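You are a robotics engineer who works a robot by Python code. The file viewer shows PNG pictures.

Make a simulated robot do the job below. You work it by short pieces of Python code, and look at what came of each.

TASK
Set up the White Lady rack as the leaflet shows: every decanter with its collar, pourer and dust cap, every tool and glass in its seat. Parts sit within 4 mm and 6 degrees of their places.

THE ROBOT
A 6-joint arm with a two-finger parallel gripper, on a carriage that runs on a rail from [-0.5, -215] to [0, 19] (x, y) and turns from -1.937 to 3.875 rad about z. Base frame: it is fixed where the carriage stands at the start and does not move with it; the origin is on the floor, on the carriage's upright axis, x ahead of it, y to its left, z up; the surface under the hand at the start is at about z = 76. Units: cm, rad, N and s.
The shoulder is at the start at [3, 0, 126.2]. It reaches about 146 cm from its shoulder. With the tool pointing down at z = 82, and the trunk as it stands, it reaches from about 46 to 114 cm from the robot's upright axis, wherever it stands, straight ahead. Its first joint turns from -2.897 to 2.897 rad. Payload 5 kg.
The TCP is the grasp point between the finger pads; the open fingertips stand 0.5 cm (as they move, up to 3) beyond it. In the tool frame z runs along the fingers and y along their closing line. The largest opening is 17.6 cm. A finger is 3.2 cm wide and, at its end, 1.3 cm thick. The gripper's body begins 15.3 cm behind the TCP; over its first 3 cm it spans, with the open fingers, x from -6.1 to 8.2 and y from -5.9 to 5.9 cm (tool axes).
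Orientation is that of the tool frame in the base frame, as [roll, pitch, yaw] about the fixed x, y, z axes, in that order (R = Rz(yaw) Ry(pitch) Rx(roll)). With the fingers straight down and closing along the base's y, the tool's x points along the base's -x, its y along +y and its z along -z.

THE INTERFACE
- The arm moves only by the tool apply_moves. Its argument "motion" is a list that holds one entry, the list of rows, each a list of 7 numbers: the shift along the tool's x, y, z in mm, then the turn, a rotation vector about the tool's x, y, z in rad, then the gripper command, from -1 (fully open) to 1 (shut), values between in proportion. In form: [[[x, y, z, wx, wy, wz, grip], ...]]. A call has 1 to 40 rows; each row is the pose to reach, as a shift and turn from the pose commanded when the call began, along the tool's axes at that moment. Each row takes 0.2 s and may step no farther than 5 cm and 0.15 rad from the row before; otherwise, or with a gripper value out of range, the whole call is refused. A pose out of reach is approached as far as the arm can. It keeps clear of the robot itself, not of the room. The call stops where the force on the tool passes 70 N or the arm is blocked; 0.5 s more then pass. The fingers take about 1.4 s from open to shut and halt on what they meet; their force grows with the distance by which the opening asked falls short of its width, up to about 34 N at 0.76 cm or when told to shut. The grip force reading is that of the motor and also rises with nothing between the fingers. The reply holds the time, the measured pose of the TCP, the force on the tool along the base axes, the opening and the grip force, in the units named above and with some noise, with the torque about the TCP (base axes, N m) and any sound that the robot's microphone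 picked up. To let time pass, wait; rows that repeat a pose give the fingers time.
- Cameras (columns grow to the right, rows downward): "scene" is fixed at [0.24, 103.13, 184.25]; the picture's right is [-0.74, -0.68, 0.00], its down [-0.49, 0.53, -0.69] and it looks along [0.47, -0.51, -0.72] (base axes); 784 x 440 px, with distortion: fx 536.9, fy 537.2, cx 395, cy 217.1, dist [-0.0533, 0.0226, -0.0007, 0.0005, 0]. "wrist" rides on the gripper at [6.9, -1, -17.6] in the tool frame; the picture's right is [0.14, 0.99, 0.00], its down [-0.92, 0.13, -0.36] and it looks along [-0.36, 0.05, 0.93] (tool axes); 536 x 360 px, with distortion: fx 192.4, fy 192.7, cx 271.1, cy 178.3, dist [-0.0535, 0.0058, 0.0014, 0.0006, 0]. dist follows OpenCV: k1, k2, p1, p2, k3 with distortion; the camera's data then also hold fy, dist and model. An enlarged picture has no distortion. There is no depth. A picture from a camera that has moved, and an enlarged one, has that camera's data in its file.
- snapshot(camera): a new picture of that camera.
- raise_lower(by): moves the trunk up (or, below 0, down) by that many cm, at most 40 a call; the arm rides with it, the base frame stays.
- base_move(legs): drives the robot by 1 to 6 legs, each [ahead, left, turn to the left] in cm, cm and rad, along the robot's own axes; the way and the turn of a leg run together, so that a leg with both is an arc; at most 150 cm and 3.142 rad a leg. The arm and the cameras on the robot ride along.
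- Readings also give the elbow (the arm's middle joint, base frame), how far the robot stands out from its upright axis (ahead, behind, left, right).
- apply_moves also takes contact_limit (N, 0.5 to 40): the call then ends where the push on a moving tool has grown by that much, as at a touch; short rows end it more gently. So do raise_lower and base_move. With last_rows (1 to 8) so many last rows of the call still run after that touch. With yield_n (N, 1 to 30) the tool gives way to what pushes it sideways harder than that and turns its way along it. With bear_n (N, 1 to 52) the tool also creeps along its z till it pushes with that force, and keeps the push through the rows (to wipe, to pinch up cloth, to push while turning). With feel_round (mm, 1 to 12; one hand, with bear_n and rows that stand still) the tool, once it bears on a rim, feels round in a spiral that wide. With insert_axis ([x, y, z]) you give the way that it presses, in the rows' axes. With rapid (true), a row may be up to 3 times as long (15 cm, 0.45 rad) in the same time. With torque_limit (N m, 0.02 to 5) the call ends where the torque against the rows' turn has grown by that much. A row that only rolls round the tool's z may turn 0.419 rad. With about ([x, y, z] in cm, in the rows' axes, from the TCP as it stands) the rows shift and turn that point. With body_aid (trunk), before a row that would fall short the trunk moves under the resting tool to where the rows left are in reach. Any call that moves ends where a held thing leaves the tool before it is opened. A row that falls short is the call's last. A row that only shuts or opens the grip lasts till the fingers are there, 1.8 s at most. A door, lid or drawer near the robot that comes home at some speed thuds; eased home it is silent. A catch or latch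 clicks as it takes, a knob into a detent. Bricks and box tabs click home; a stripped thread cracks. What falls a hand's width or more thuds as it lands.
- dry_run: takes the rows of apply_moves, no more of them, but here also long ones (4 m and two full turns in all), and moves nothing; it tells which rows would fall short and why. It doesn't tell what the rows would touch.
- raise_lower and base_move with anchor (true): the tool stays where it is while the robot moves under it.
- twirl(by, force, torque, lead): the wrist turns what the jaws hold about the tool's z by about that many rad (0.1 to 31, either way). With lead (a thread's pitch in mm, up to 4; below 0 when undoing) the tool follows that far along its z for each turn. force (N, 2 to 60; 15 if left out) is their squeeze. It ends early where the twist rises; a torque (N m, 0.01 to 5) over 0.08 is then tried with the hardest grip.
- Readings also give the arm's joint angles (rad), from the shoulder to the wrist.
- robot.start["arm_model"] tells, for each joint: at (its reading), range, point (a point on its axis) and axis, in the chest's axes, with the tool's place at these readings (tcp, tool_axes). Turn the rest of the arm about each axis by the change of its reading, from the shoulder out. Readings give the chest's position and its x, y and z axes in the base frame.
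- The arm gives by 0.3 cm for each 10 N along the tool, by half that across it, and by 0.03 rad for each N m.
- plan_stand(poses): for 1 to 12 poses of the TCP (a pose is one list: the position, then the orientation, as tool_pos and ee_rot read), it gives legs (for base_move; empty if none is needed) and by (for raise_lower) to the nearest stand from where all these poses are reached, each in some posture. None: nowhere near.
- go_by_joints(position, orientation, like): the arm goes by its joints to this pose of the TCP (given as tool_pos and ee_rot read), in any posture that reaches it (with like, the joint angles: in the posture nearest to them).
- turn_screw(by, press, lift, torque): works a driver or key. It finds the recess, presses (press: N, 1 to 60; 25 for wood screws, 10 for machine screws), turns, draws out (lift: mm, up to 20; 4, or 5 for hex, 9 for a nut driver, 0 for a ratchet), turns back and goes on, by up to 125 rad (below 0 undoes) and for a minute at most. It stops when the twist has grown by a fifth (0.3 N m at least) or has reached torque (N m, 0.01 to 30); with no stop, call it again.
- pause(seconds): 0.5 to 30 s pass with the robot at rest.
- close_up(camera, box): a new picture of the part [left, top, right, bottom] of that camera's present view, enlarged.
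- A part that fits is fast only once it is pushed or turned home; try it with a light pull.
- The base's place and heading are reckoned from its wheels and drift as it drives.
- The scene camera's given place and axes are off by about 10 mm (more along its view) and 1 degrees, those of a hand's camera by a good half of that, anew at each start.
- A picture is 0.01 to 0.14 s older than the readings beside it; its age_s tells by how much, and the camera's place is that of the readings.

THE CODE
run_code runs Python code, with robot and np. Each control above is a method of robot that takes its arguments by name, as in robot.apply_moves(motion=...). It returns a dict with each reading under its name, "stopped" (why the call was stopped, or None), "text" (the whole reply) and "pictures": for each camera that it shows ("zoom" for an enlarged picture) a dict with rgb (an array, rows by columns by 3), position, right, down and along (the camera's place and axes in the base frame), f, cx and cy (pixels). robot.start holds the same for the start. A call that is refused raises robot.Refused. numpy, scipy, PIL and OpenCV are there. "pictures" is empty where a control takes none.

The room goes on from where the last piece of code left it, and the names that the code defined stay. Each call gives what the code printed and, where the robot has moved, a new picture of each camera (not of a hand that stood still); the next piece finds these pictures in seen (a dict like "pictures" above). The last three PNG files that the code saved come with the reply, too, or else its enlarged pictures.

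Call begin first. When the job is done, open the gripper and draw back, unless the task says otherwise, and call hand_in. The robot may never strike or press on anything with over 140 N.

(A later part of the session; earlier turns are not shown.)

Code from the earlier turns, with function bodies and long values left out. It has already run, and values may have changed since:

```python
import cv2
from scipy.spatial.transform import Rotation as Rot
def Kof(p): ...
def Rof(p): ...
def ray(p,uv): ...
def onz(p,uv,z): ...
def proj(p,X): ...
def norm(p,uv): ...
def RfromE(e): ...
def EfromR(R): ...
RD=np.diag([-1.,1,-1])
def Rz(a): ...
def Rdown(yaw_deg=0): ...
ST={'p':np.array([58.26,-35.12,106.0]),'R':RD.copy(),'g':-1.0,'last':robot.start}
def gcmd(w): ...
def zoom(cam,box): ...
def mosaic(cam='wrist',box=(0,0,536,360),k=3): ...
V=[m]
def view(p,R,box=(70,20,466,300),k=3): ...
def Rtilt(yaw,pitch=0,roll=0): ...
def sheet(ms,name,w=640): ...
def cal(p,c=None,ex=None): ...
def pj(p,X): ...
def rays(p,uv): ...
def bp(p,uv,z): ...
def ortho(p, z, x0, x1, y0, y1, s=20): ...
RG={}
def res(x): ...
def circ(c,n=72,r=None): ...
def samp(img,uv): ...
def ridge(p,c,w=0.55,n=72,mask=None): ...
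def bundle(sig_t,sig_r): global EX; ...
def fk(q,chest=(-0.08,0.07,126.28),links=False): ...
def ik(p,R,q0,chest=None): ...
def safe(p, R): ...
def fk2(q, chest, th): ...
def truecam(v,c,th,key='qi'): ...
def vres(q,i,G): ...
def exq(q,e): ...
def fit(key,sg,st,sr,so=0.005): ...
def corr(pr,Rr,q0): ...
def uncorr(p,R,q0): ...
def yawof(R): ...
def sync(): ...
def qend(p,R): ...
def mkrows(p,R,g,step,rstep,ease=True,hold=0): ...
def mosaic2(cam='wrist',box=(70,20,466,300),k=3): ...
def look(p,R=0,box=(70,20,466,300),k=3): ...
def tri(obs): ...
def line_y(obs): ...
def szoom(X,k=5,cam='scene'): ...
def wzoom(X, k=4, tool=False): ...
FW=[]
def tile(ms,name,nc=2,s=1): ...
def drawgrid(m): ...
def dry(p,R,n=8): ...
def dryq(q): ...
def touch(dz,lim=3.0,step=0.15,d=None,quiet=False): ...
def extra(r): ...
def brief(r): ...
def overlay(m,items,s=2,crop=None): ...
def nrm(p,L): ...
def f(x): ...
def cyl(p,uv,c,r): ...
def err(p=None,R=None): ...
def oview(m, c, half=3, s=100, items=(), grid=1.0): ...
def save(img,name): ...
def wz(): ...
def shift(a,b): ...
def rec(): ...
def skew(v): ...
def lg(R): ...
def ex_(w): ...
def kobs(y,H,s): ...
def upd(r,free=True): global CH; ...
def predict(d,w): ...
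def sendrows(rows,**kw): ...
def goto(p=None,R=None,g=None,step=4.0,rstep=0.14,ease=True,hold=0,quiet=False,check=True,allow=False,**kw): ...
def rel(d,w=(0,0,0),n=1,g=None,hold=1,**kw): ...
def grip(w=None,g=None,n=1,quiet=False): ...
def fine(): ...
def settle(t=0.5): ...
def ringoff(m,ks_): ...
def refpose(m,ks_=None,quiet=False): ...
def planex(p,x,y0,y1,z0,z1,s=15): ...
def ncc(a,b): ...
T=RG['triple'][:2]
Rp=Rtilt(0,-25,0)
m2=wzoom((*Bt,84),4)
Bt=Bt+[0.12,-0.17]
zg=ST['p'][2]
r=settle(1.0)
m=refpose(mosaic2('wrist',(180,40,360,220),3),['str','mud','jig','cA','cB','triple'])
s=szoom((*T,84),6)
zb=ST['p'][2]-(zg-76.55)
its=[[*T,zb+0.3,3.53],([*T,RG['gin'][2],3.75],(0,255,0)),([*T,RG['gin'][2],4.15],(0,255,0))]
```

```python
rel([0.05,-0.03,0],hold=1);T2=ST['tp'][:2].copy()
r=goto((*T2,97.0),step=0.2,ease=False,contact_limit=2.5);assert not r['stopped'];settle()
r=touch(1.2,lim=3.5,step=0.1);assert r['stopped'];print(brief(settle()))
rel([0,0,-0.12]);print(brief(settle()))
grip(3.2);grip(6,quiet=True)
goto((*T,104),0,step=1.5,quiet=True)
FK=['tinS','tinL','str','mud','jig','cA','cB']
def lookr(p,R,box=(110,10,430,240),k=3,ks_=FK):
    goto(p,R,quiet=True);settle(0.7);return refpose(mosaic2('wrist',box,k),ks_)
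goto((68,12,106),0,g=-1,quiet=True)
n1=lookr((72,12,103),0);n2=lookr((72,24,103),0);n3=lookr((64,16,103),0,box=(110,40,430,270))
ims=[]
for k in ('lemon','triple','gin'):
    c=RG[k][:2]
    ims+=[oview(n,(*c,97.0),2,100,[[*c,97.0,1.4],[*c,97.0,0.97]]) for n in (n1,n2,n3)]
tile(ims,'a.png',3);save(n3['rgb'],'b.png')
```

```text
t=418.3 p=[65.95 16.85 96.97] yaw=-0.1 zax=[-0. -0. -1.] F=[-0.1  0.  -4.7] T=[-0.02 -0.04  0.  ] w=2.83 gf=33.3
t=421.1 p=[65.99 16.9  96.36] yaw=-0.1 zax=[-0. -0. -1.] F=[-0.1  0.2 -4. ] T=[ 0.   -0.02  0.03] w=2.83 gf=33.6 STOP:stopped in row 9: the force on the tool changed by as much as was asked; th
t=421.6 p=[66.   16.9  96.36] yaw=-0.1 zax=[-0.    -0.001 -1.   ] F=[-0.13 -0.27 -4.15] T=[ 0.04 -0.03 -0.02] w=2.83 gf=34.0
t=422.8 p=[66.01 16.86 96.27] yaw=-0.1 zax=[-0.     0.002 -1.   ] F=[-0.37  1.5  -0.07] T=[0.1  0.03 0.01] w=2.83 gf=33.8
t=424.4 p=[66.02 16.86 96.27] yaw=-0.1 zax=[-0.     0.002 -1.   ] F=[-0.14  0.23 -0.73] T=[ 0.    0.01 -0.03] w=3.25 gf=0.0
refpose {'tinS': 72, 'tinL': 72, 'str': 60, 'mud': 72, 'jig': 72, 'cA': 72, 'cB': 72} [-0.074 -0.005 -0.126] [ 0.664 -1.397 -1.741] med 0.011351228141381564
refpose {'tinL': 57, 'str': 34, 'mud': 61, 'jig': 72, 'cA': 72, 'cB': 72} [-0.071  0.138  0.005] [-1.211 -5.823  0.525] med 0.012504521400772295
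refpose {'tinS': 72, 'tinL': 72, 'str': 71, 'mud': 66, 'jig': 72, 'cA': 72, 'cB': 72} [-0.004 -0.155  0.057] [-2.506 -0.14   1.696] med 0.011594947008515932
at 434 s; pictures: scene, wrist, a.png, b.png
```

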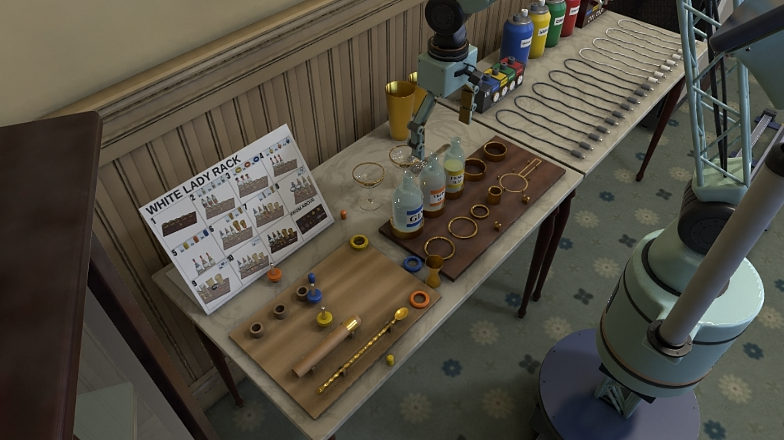

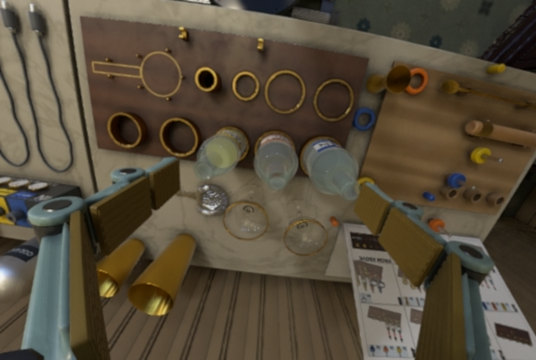

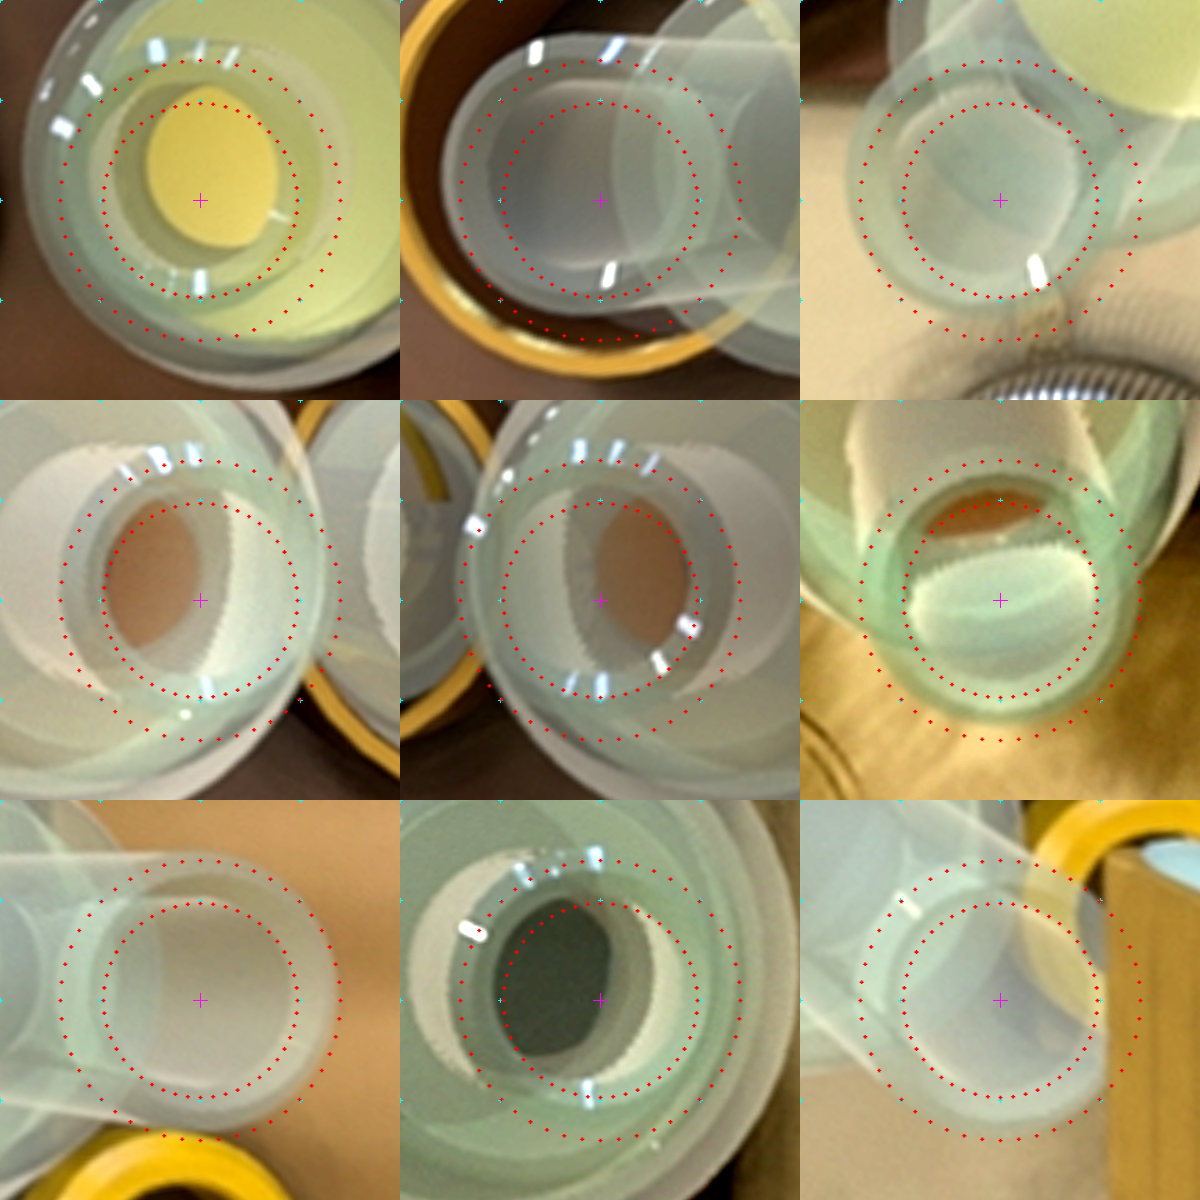

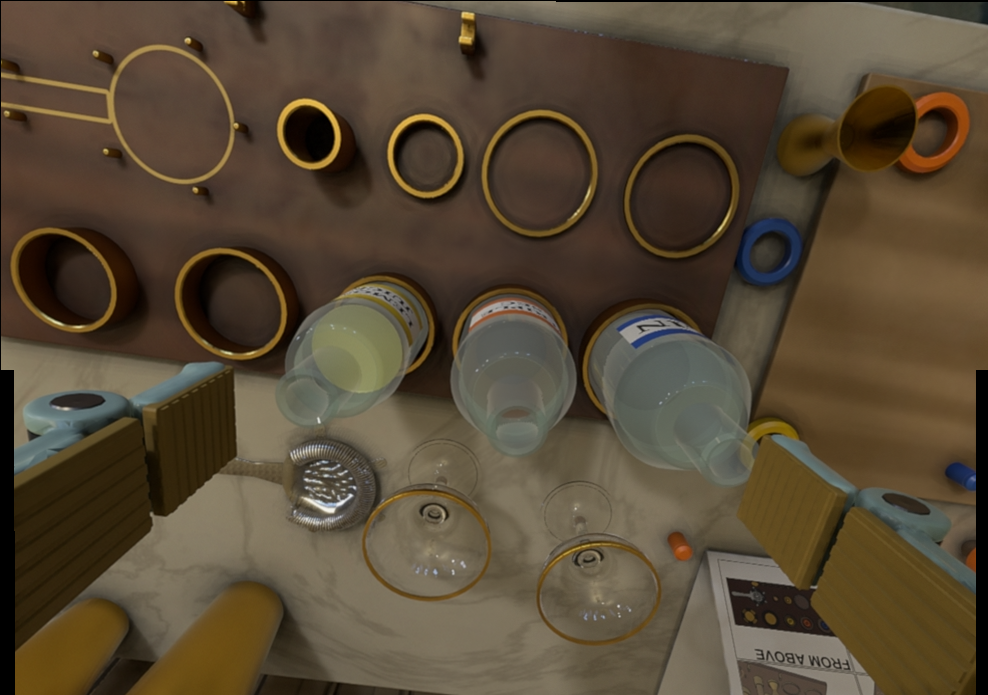

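```python
MO={'lemon':RG['lemon'][:2]+[-0.25,-0.15],'triple':RG['triple'][:2]+[-0.15,-0.03],'gin':RG['gin'][:2]+[-0.10,-0.06]}
RB={'lemon':3.05,'triple':3.55,'gin':3.95}
def unwrap(p,c,r,z0=81,z1=90):
    a=np.radians(np.arange(110,250.01,0.25));zs=np.arange(z1,z0,-0.05)
    Z,A=np.meshgrid(zs,a,indexing='ij');uv=pj(p,np.stack([c[0]+r*np.cos(A),c[1]+r*np.sin(A),Z],-1)).astype(np.float32)
    im=cv2.remap(p['rgb'],uv[...,0],uv[...,1],cv2.INTER_CUBIC)
    for d in (130,180,230): cv2.line(im,((d-110)*4,0),((d-110)*4,im.shape[0]),(0,255,0),1)
    return im
goto((60,10,104),0,quiet=True)
n4=lookr((52,14,98),0,box=(170,100,370,280),k=4,ks_=['mud','jig','cA','cB'])
s=szoom((66,17,86),5)
tile([unwrap(p,MO[k]+[0.05,0.02],RB[k]) for k in MO for p in (n4,s)],'a.png',2)
```

```text
refpose {'mud': 69, 'jig': 72, 'cA': 72, 'cB': 72} [ 0.027  0.035 -0.023] [ 0.441 -0.594 -0.315] med 0.012683777095198856
at 437 s; pictures: scene, wrist, a.png
```

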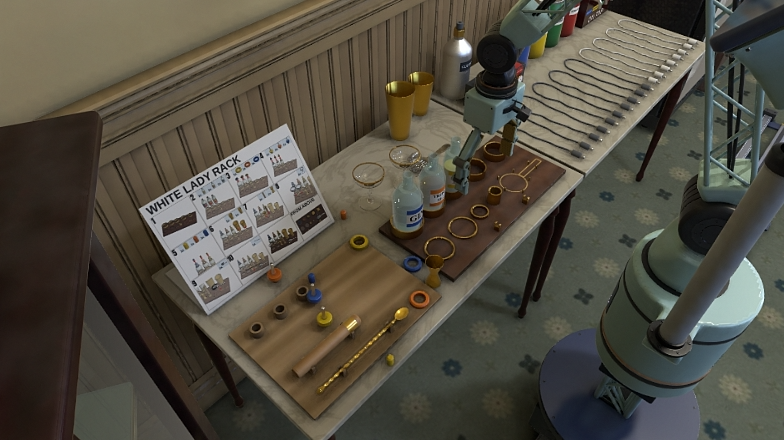

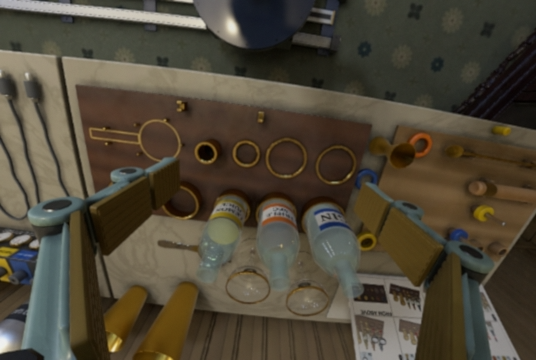

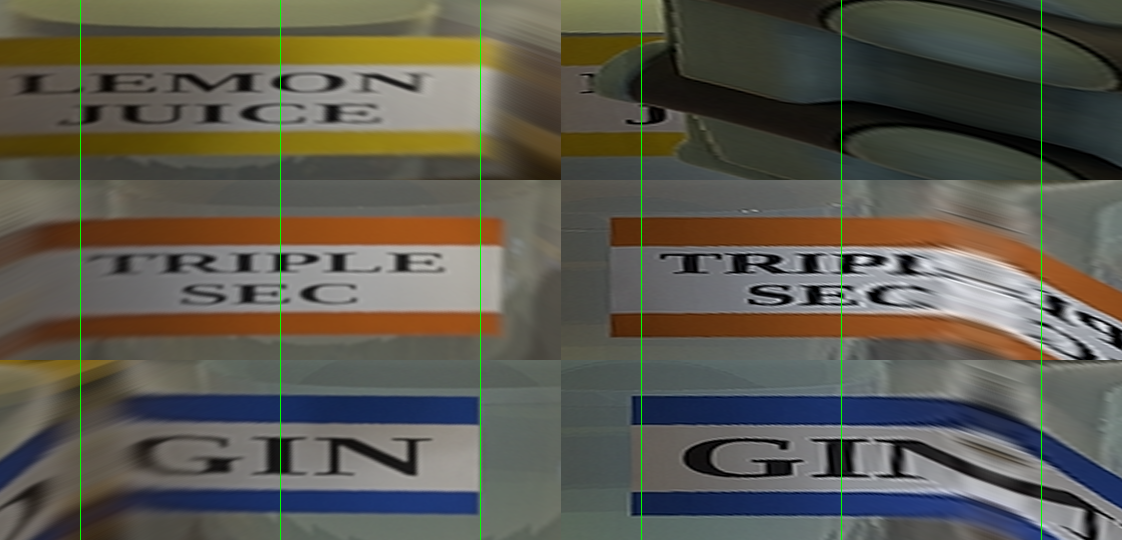

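```python
goto((52,10,103),0,g=gcmd(6),quiet=True);c=MO['lemon']+[0.03,0.01]
goto((*c,103),-14,quiet=True);goto((*c,99),-14,quiet=True);fine()
r=goto((*c,96.5),step=1.0,contact_limit=6);assert not r['stopped'];fine()
grip(3.3,quiet=True);grip(g=1);r=settle();print(brief(r))
assert 2.5<r['grip_width']<2.9
goto((*c,97.1),step=0.3,quiet=True);T=RG['lemon'][:2]
goto((*(T+[-0.03,0]),97.1),0.3,rstep=0.06,hold=2);fine();print(brief(settle()))
m=refpose(mosaic2('wrist',(180,40,360,220),3),['str','mud','jig','cA','tinL']);s=szoom((*T,84),6)
its=[([*T,RG['gin'][2],3.05],(255,0,0)),([*T,RG['gin'][2],3.26],(0,255,0)),[*T,97.6,1.4]]
save(overlay(m,its,2.5)[500:,300:1100],'a.png');save(overlay(s,its),'b.png')
```

```text
fine e [-0.048 -0.019 -0.002] w [-1.209  0.707 -0.532] sd [0.036 0.036 0.048]
t=443.6 p=[65.71  7.53 96.62] yaw=-14.0 zax=[-0.001  0.001 -1.   ] F=[ 0.4 -0.6  0.3] T=[-0.03  0.03 -0.01] w=6.01 gf=0.0
fine e [ 0.021  0.071 -0.033] w [-1.284  0.731 -0.131] sd [0.032 0.032 0.043]
t=446.4 p=[65.68  7.49 96.53] yaw=-13.9 zax=[ 0. -0. -1.] F=[0.12 0.13 0.25] T=[-0.07 -0.03 -0.01] w=2.81 gf=33.9
t=446.9 p=[65.68  7.49 96.53] yaw=-13.9 zax=[ 0. -0. -1.] F=[0.23 0.42 0.04] T=[ 0.04  0.02 -0.02] w=2.81 gf=33.9
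t=450.0 p=[65.91  7.73 97.15] yaw=0.2 zax=[-0.    -0.001 -1.   ] F=[-0.27 -0.39 -3.41] T=[0.03 0.01 0.03] w=2.81 gf=34.1
fine e [-0.008 -0.021  0.024] w [ 0.946 -0.283  1.975] sd [0.03  0.03  0.046]
t=451.7 p=[65.9   7.73 97.07] yaw=0.2 zax=[ 0.001 -0.001 -1.   ] F=[-0.09 -0.26 -4.02] T=[-0.01 -0.01 -0.01] w=2.81 gf=33.6
refpose {'str': 35, 'mud': 70, 'jig': 72, 'cA': 72, 'tinL': 72} [-0.05   0.096  0.032] [ 1.679 -0.569 -3.918] med 0.009993242615343512
at 452 s; pictures: scene, wrist, a.png, b.png
```

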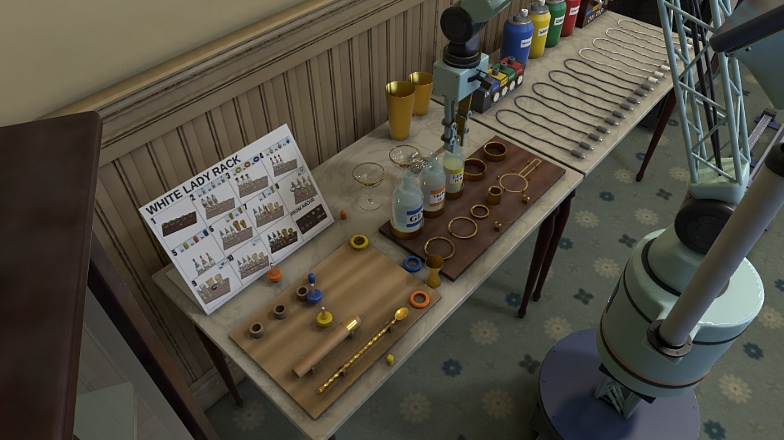

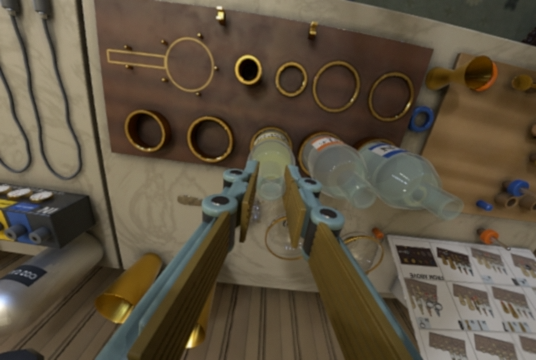

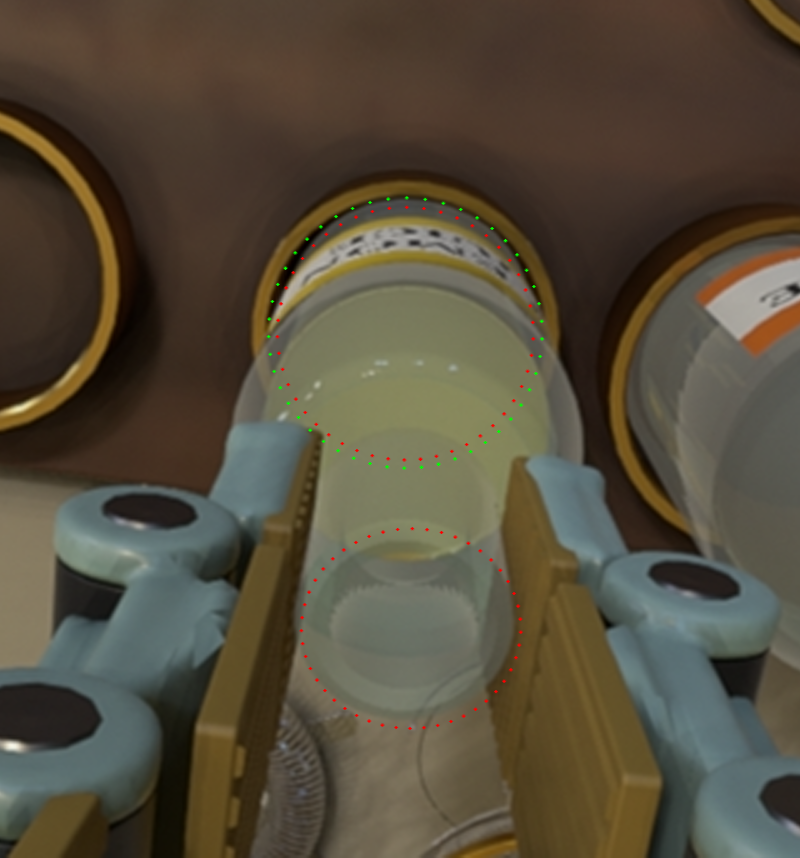

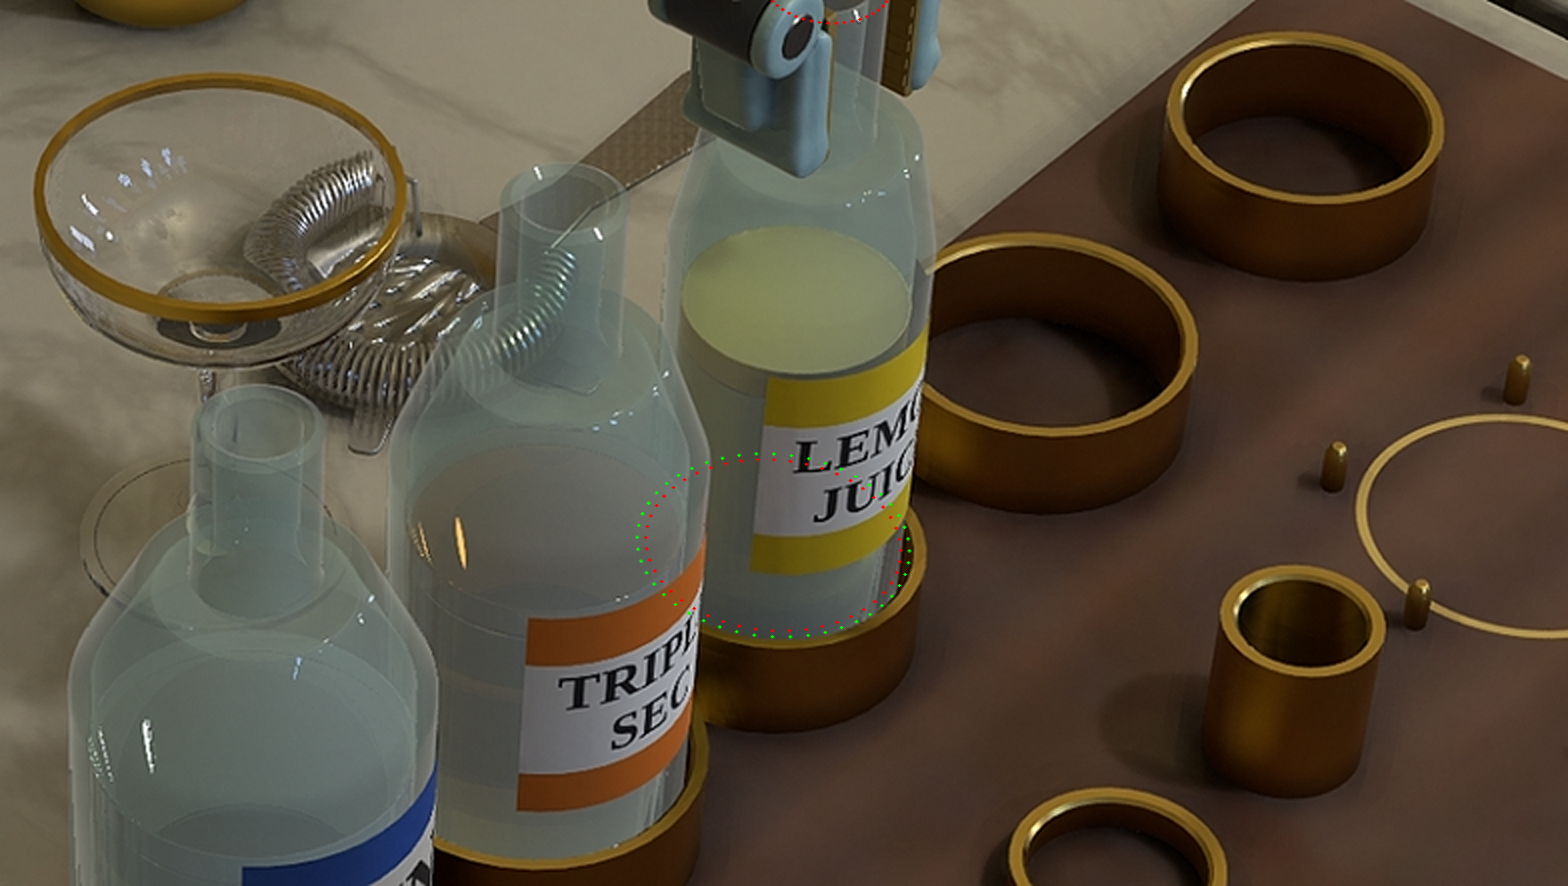

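```python
r=touch(1.2,lim=3.0,step=0.1);assert r['stopped'];print(brief(settle()))
rel([0,0,-0.1]);print(brief(settle()))
grip(3.2);grip(6,quiet=True)
goto((*T,104),0,step=1.5,quiet=True);grip(g=-1,quiet=True)
n1=lookr((72,12,103),0);n2=lookr((72,24,103),0)
ims=[]
for k in ('lemon','triple','gin'):
    c=RG[k][:2]
    ims+=[oview(n,(*c,97.0),2,100,[[*c,97.0,1.4],[*c,97.0,0.97]]) for n in (n1,n2)]
tile(ims[0::2]+ims[1::2],'a.png',3)
CY=np.array([71.74,39.52]);CB=np.array([56.85,35.1]);CO=np.array([47.89,42.95])
tile([overlay(szoom((*c,z),6),[[*c,z,2.35],[*c,z,1.5],[*c,z-1.2,2.35]],2)[250:650,500:1100] for c,z in ((CY,78.55),(CB,77.7),(CO,78.55))],'b.png',3)
```

```text
t=453.5 p=[65.88  7.77 96.52] yaw=0.2 zax=[-0.001 -0.001 -1.   ] F=[-1.1  1.2 -2. ] T=[0.04 0.04 0.02] w=2.81 gf=33.4 STOP:stopped in row 7: the force on the tool changed by as much as was asked; th
t=454.1 p=[65.88  7.77 96.52] yaw=0.2 zax=[-0.    -0.001 -1.   ] F=[ 0.27  0.13 -2.91] T=[0.   0.03 0.01] w=2.81 gf=33.5
t=455.1 p=[65.91  7.8  96.52] yaw=0.2 zax=[ 0.002 -0.004 -1.   ] F=[ 0.72 -0.37 -0.78] T=[-0.1  -0.01  0.03] w=2.81 gf=33.6
t=455.8 p=[65.92  7.8  96.51] yaw=0.2 zax=[ 0.002 -0.004 -1.   ] F=[ 0.09 -0.2   0.61] T=[ 0.02  0.03 -0.01] w=3.24 gf=0.1
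refpose {'tinS': 72, 'tinL': 72, 'str': 62, 'mud': 72, 'jig': 72, 'cA': 72, 'cB': 72} [-0.137  0.055  0.064] [0.257 0.315 0.096] med 0.011682527371225992
refpose {'tinL': 60, 'str': 33, 'mud': 68, 'jig': 72, 'cA': 72, 'cB': 72} [-0.099  0.015  0.012] [-1.02  -1.87  -0.844] med 0.011910010237325075
at 464 s; pictures: scene, wrist, a.png, b.png
```

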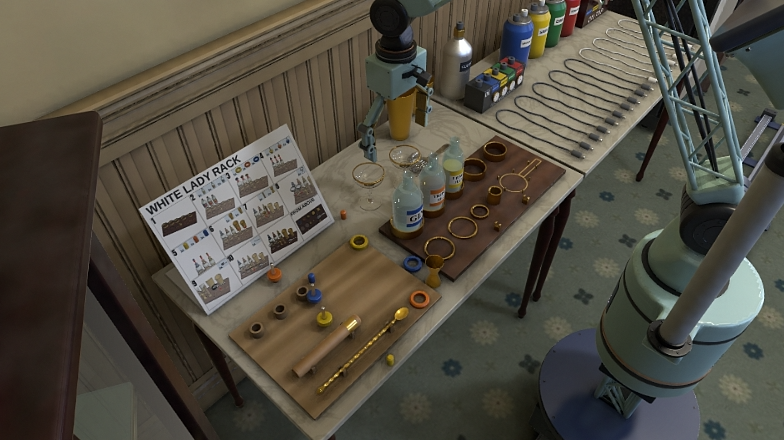

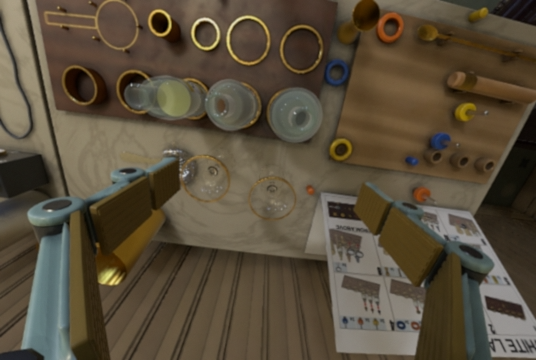

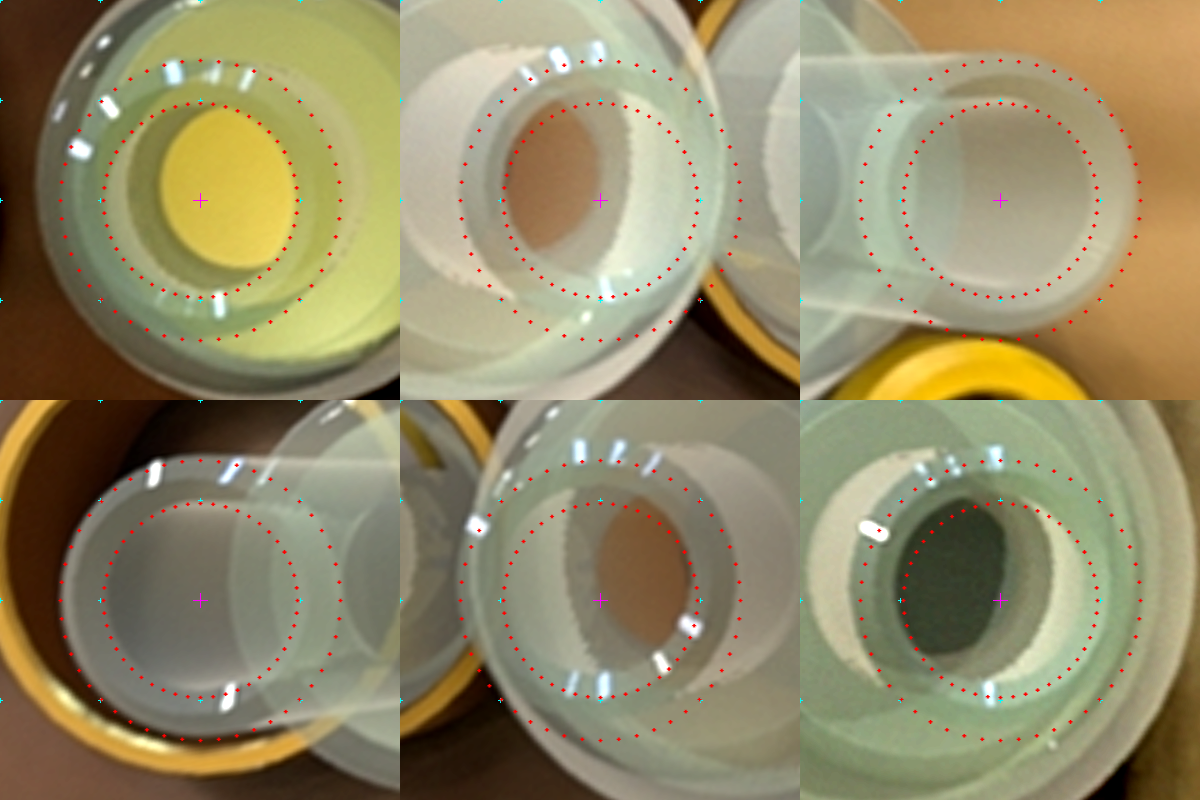

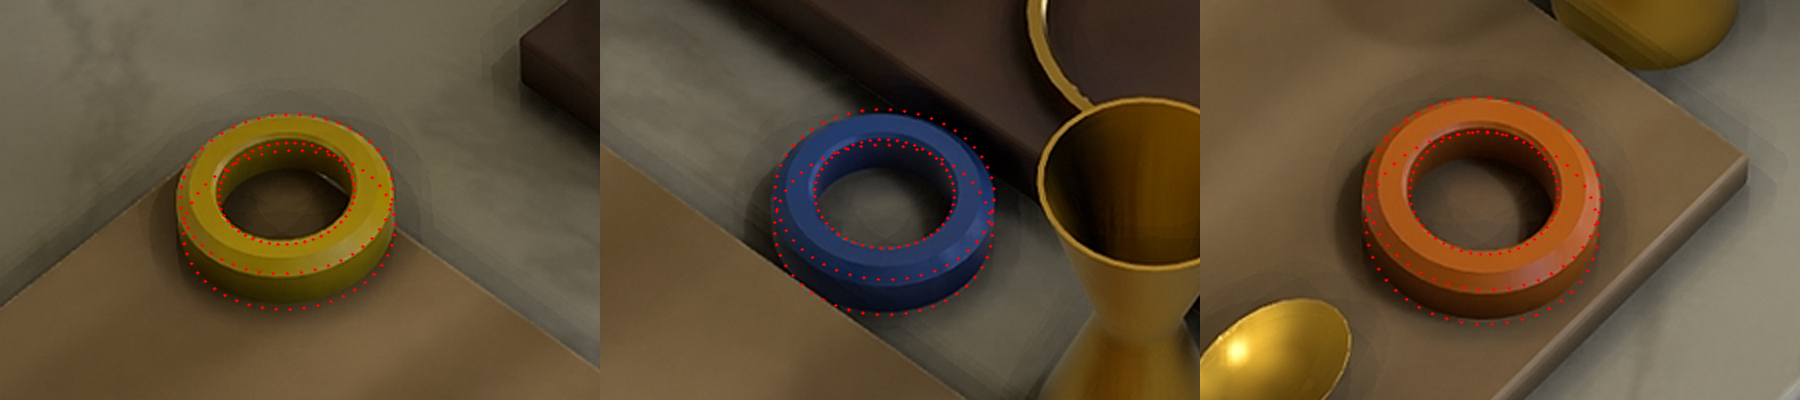

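```python
MO={'lemon':RG['lemon'][:2]+[-0.04,0.0],'triple':RG['triple'][:2]+[-0.15,-0.02],'gin':RG['gin'][:2]+[-0.09,-0.05]}
goto((72,39.5,104),0,g=gcmd(6.6),quiet=True);goto((*CY,83.2),0,step=3);fine();settle()
m=wzoom((*CY,78.5),4)
tile([m,oview(m,(*CY,78.55),3,100,[[*CY,78.55,2.1],[*CY,78.55,1.62],[*CY,77.25,2.4],[*CY,78.25,2.4]])],'a.png')
```

```text
t=468.2 p=[71.69 39.44 83.23] yaw=-0.1 zax=[-0.    -0.001 -1.   ] F=[-0.2  0.   0.2] T=[-0.01  0.   -0.01] w=6.64 gf=0.0
fine e [ 0.034  0.051 -0.007] w [0.62  0.327 1.319] sd [0.044 0.043 0.055]
at 470 s; pictures: scene, wrist, a.png
```

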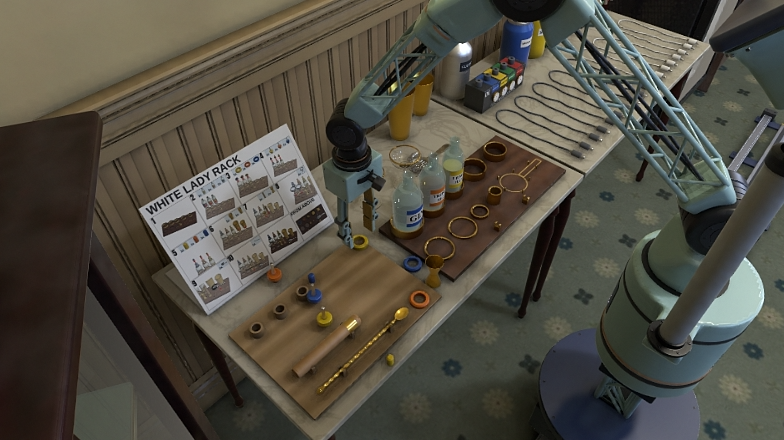

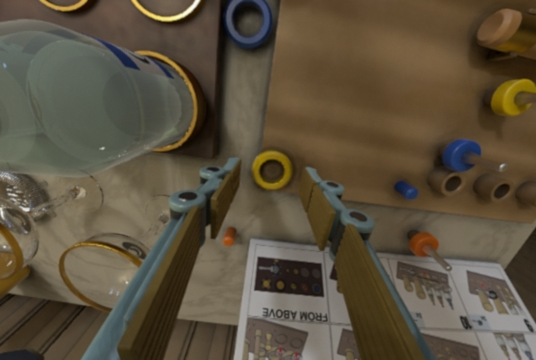

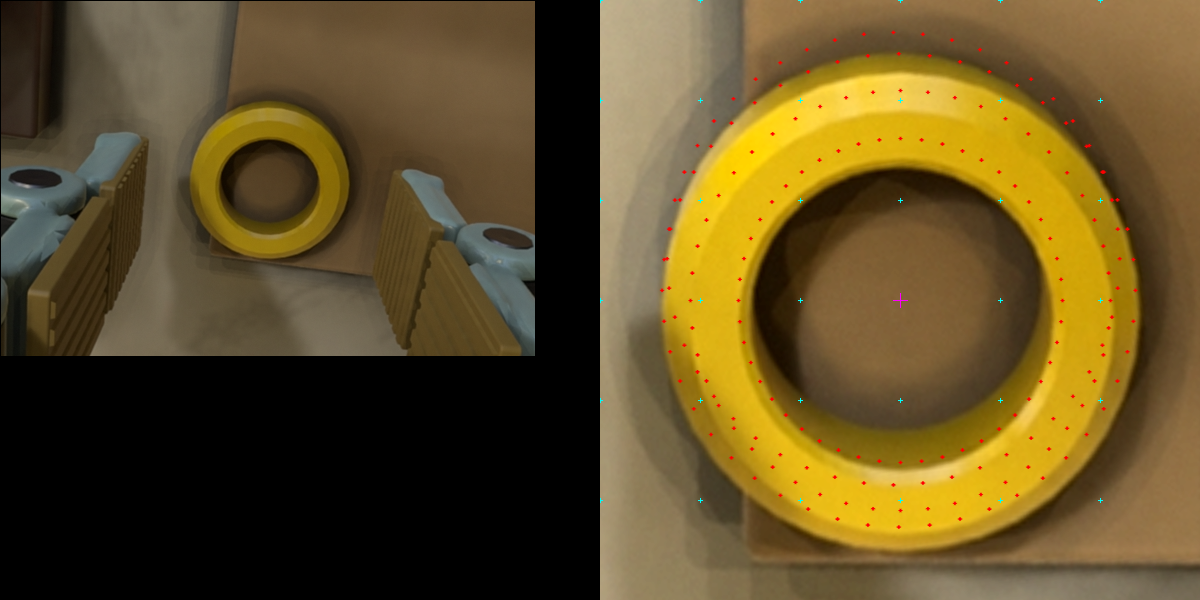

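```python
CY=CY+[0.18,0]
goto((*CY,81.2),0,g=gcmd(5.8),step=1,quiet=True);settle()
r=touch(1.2,lim=2.5,step=0.1);z0=ST['p'][2]
goto((*CY,z0+0.12),hold=1,quiet=True);print(brief(settle()))
grip(5.1,quiet=True);grip(4.3);r=settle();print(brief(r))
goto((*CY,84),step=1,quiet=True);print(brief(settle()))
def toolcam(m):
    q=dict(m);q['position']=ST['R'].T@(m['position']-ST['p']);q['right'],q['down'],q['along']=(ST['R'].T@Rof(m).T).T
    # turn so that the axes read like the world's at yaw 0
    q['position']=RD@q['position'];q['right'],q['down'],q['along']=(RD@Rof(q).T).T
    return q
m=wzoom((0,0,2.5),4,tool=True);mt=toolcam(m)
tile([m,oview(mt,(0,0,-1.8),3,100,[[0,0,-1.8,2.1],[0,0,-1.8,1.62],[0,0,-3.1,2.4],[0,0,-2.1,2.4]])],'a.png')
```

```text
t=473.7 p=[71.9  39.55 80.5 ] yaw=-0.1 zax=[ 0. -0. -1.] F=[0.5 0.3 0.4] T=[ 0.    0.   -0.01] w=5.83 gf=0.1 STOP:stopped in row 8: the force on the tool changed by as much as was asked; th
t=474.7 p=[71.83 39.49 80.62] yaw=-0.1 zax=[ 0.001 -0.    -1.   ] F=[-0.43 -0.5   0.11] T=[-0.04 -0.03 -0.02] w=5.83 gf=0.0
t=476.1 p=[71.83 39.49 80.62] yaw=-0.1 zax=[ 0.001 -0.    -1.   ] F=[-0.01 -0.17  0.3 ] T=[-0.01  0.   -0.04] w=4.73 gf=12.7
t=476.6 p=[71.83 39.49 80.62] yaw=-0.1 zax=[ 0.001 -0.    -1.   ] F=[-0.08 -0.04  0.16] T=[-0.02  0.    0.01] w=4.73 gf=12.8
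t=478.7 p=[71.93 39.56 83.97] yaw=-0.0 zax=[ 0.    -0.001 -1.   ] F=[0.36 0.05 0.2 ] T=[0.03 0.01 0.03] w=4.73 gf=12.8
at 479 s; pictures: scene, wrist, a.png
```

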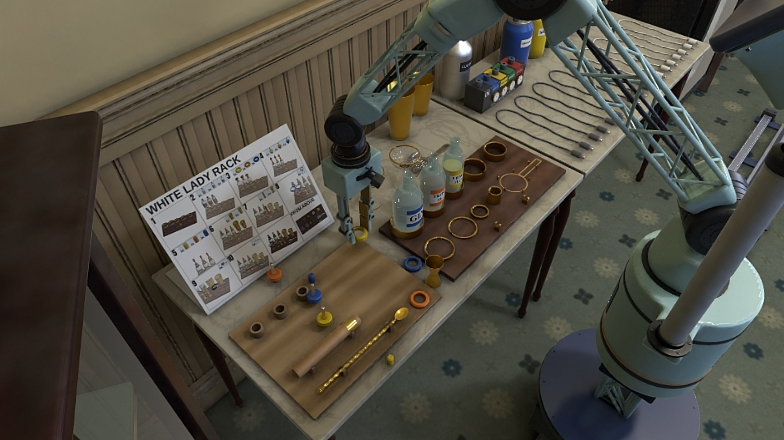

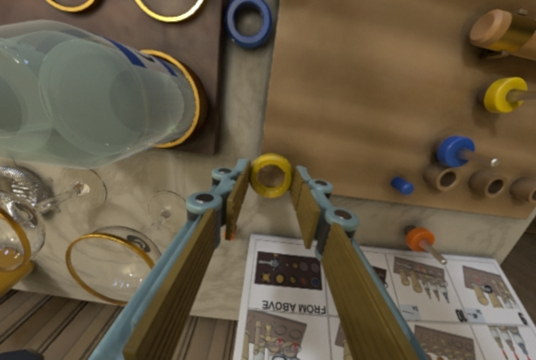

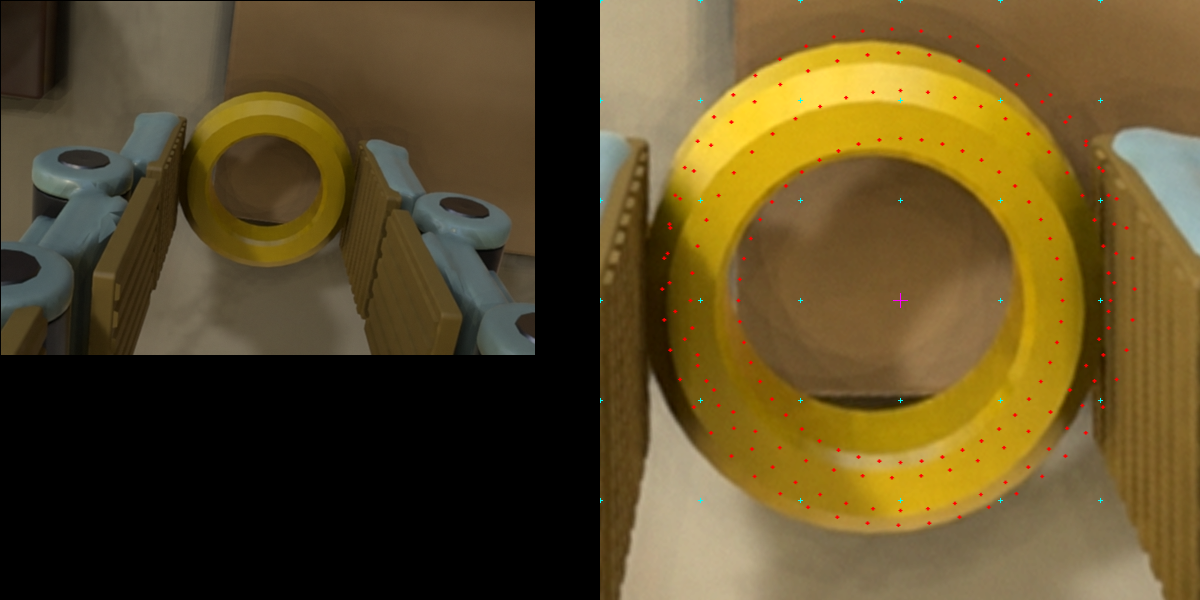

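```python
def toolcam(m):
    q=dict(m);A=RD@m['tR'].T
    q['position']=A@(m['position']-m['tp']);q['right'],q['down'],q['along']=(A@Rof(m).T).T
    return q
ims=[]
for f in FW[2:]:
    t=toolcam(f);w=f['w']/2
    ln=[[x,sg*w,-2.97] for x in np.arange(-1.6,1.61,0.2) for sg in (-1,1)]
    im=oview(t,(0,0,-2.97),5,60,[ln]);ims.append(im[150:450])
tile(ims,'a.png',2,1.5)
goto((*CY,104),0,quiet=True)
c=MO['lemon']-[0.09,-0.24]
goto((*c,104),0,quiet=True);goto((*c,100.7),0,step=1.5);fine();settle()
m=refpose(mosaic2('wrist',(180,40,360,220),3),['str','mud','jig','cA','tinL']);m2=wzoom((0,0,2.5),6,tool=True);s=szoom((*c,97),6)
zc=ST['p'][2]-1.8
tile([oview(m2,(*MO['lemon'],zc),3,100,[[*MO['lemon'],zc,2.1],[*MO['lemon'],zc,1.62]]),oview(m2,(*MO['lemon'],97),3,100,[[*MO['lemon'],97,1.4],[*MO['lemon'],97,0.97]]),overlay(s,[[*MO['lemon'],97,1.4],[*MO['lemon'],zc,2.1]],3)[350:950,870:1470]],'b.png',3)
```

```text
t=485.0 p=[ 65.83   7.95 100.68] yaw=-0.1 zax=[-0.002 -0.    -1.   ] F=[-0.3  1.3  1.2] T=[-0.02 -0.02  0.  ] w=4.73 gf=12.2
fine e [-0.023 -0.007  0.011] w [ 0.043 -1.311  0.995] sd [0.045 0.044 0.054]
refpose {'str': 53, 'mud': 69, 'jig': 72, 'cA': 72, 'tinL': 72} [ 0.122 -0.016  0.039] [-1.563  0.162 -1.652] med 0.00945319162221614
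at 487 s; pictures: scene, wrist, a.png, b.png
```

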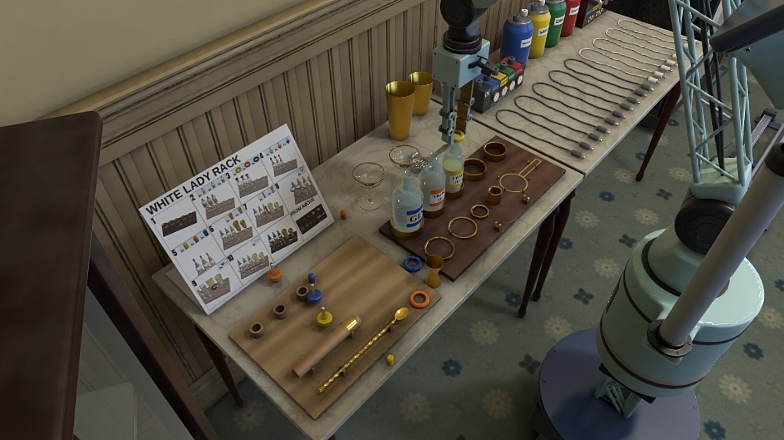

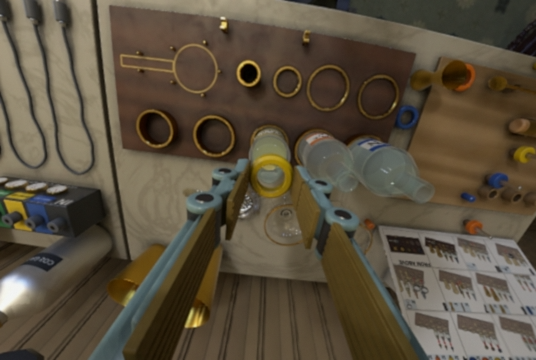

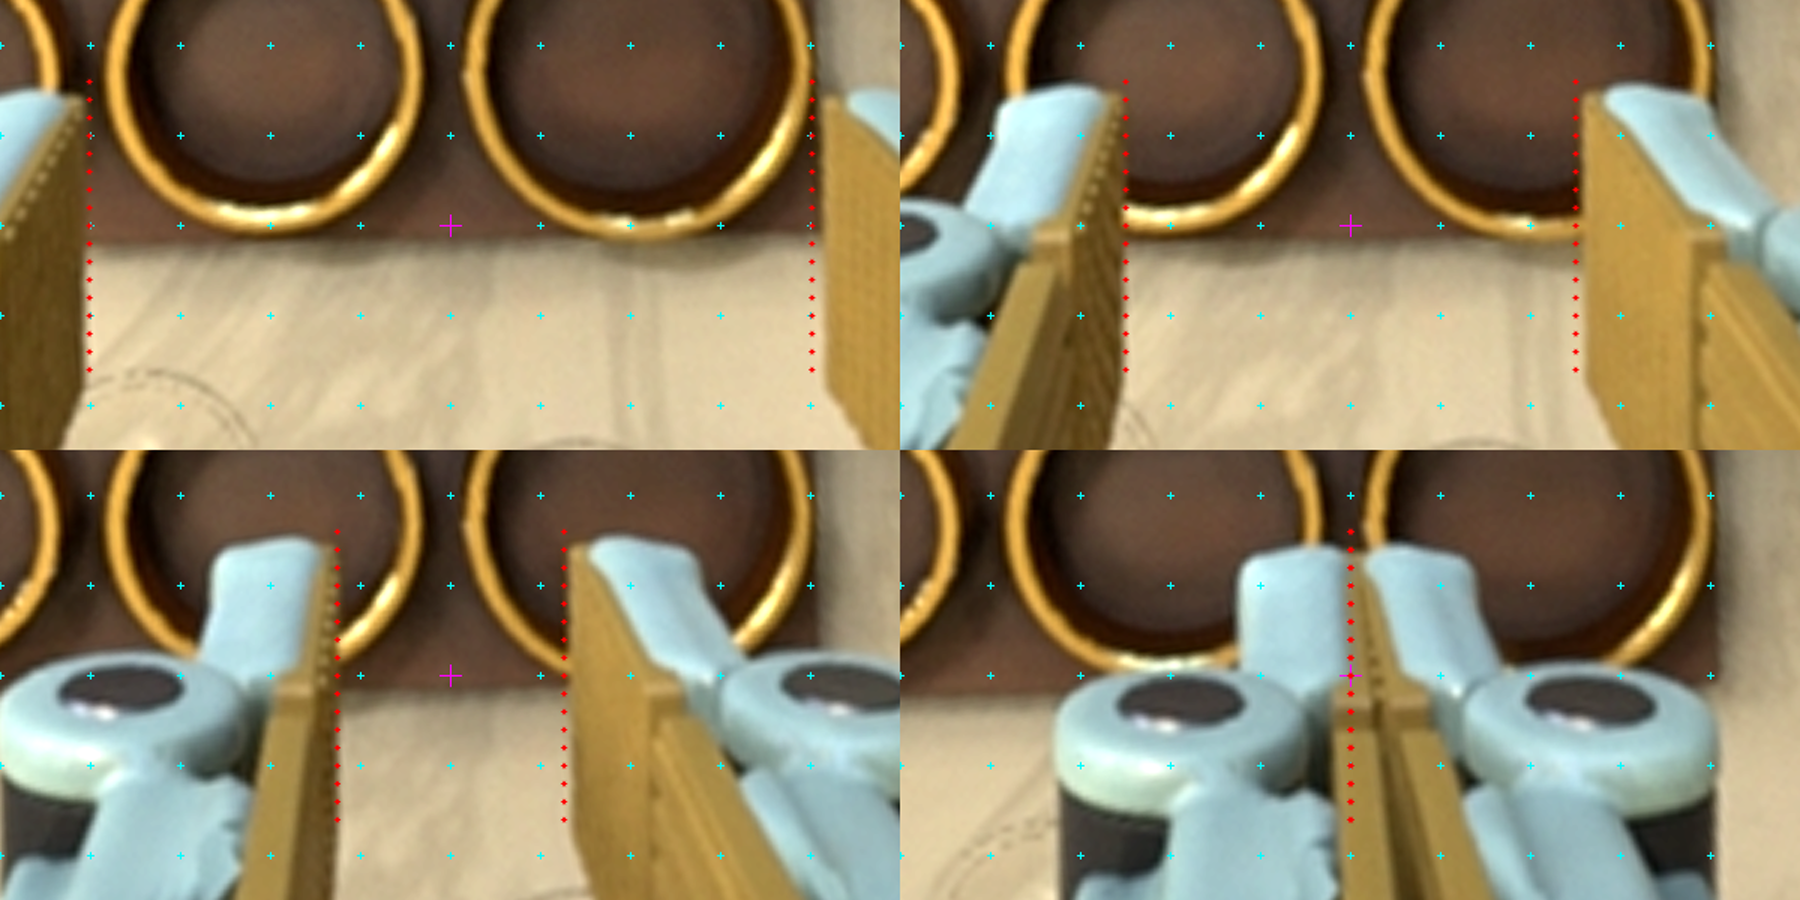

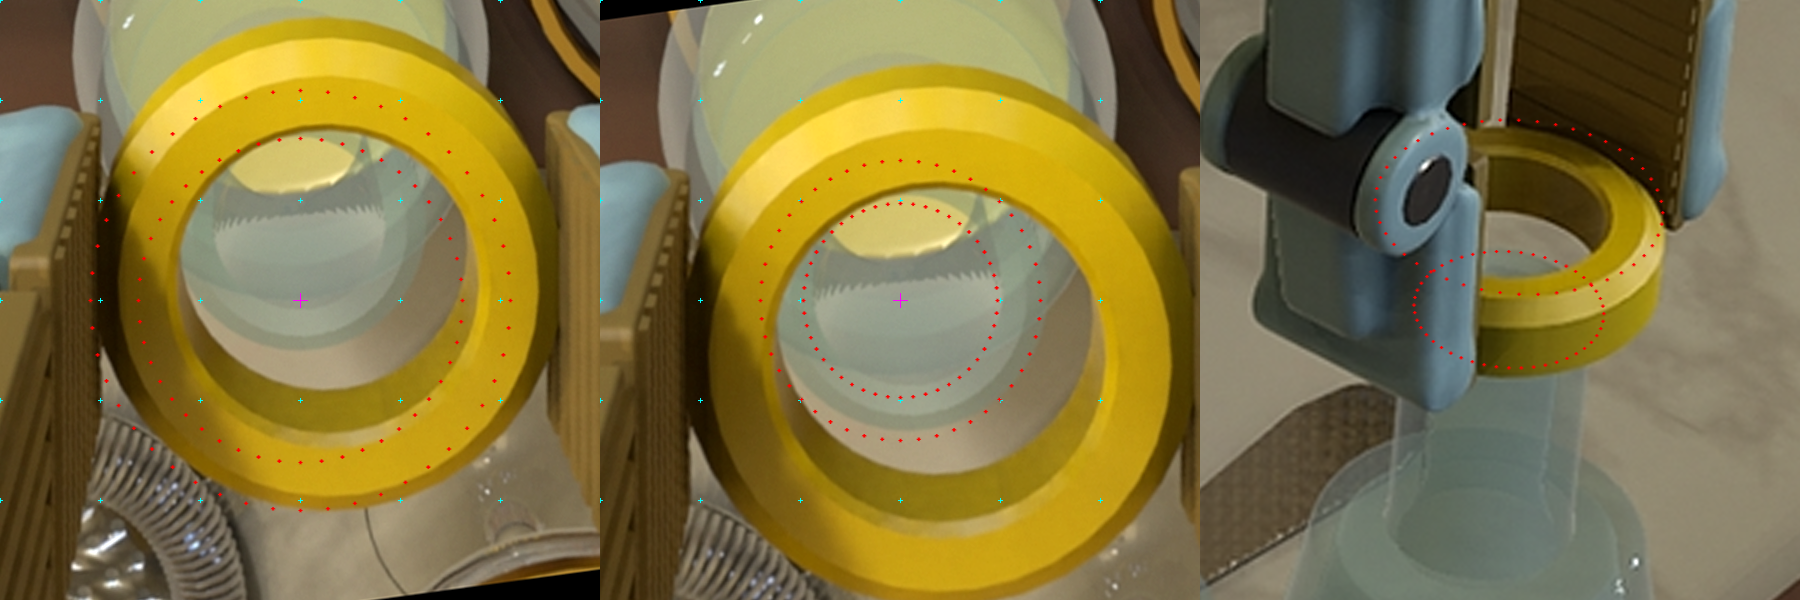

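```python
Ps=np.array([v['tR'].T@(v['position']-v['tp']) for v in V]);Rs=Rot.from_matrix([v['tR'].T@Rof(v).T for v in V]);Rm=Rs.mean()
print(Ps.mean(0),Ps.std(0),(Rs*Rm.inv()).as_rotvec().std(0)*1000);print(Rm.as_matrix().T)
print(ST['Rr'].T@(m2['raw']['position']-ST['pr']), lg(ST['Rr'].T@Rof(m2['raw']).T@Rm.as_matrix().T)*1000)
print(toolcam(mt)['position'] if False else mt['position'],toolcam(m2)['position'])
print(Rof(mt));print(Rof(toolcam(m2)))
print(mt['f'],mt['cx'],mt['cy'],m2['f'],m2['cx'],m2['cy'])
m3=wzoom((0,0,2.5),4,tool=True);t3=toolcam(m3)
its=[[0,0,-1.8,2.1],[0,0,-1.8,1.62]]
tile([oview(mt,(0,0,-1.8),3,100,its),oview(t3,(0,0,-1.8),3,100,its),oview(toolcam(m2),(0,0,-1.8),3,100,its)],'a.png',3)
tile([mt,m3],'b.png',2,1.7)
```

```text
[  6.872  -0.998 -17.678] [0.109 0.116 0.079] [1.383 1.272 1.226]
[[ 0.138  0.99   0.   ]
 [-0.923  0.128 -0.362]
 [-0.359  0.05   0.932]]
[  6.929  -0.991 -17.722] [-2.692 -1.573 -1.9  ]
[-7.192 -1.308 16.756] [-7.403 -1.12  16.863]
[[-0.141  0.99   0.002]
 [ 0.921  0.13   0.367]
 [ 0.363  0.054 -0.93 ]]
[[-0.14   0.99   0.007]
 [ 0.921  0.127  0.367]
 [ 0.363  0.058 -0.93 ]]
757.4 266.5 189.3 1142.5 265.1 194.3
at 487 s; pictures: a.png, b.png
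```

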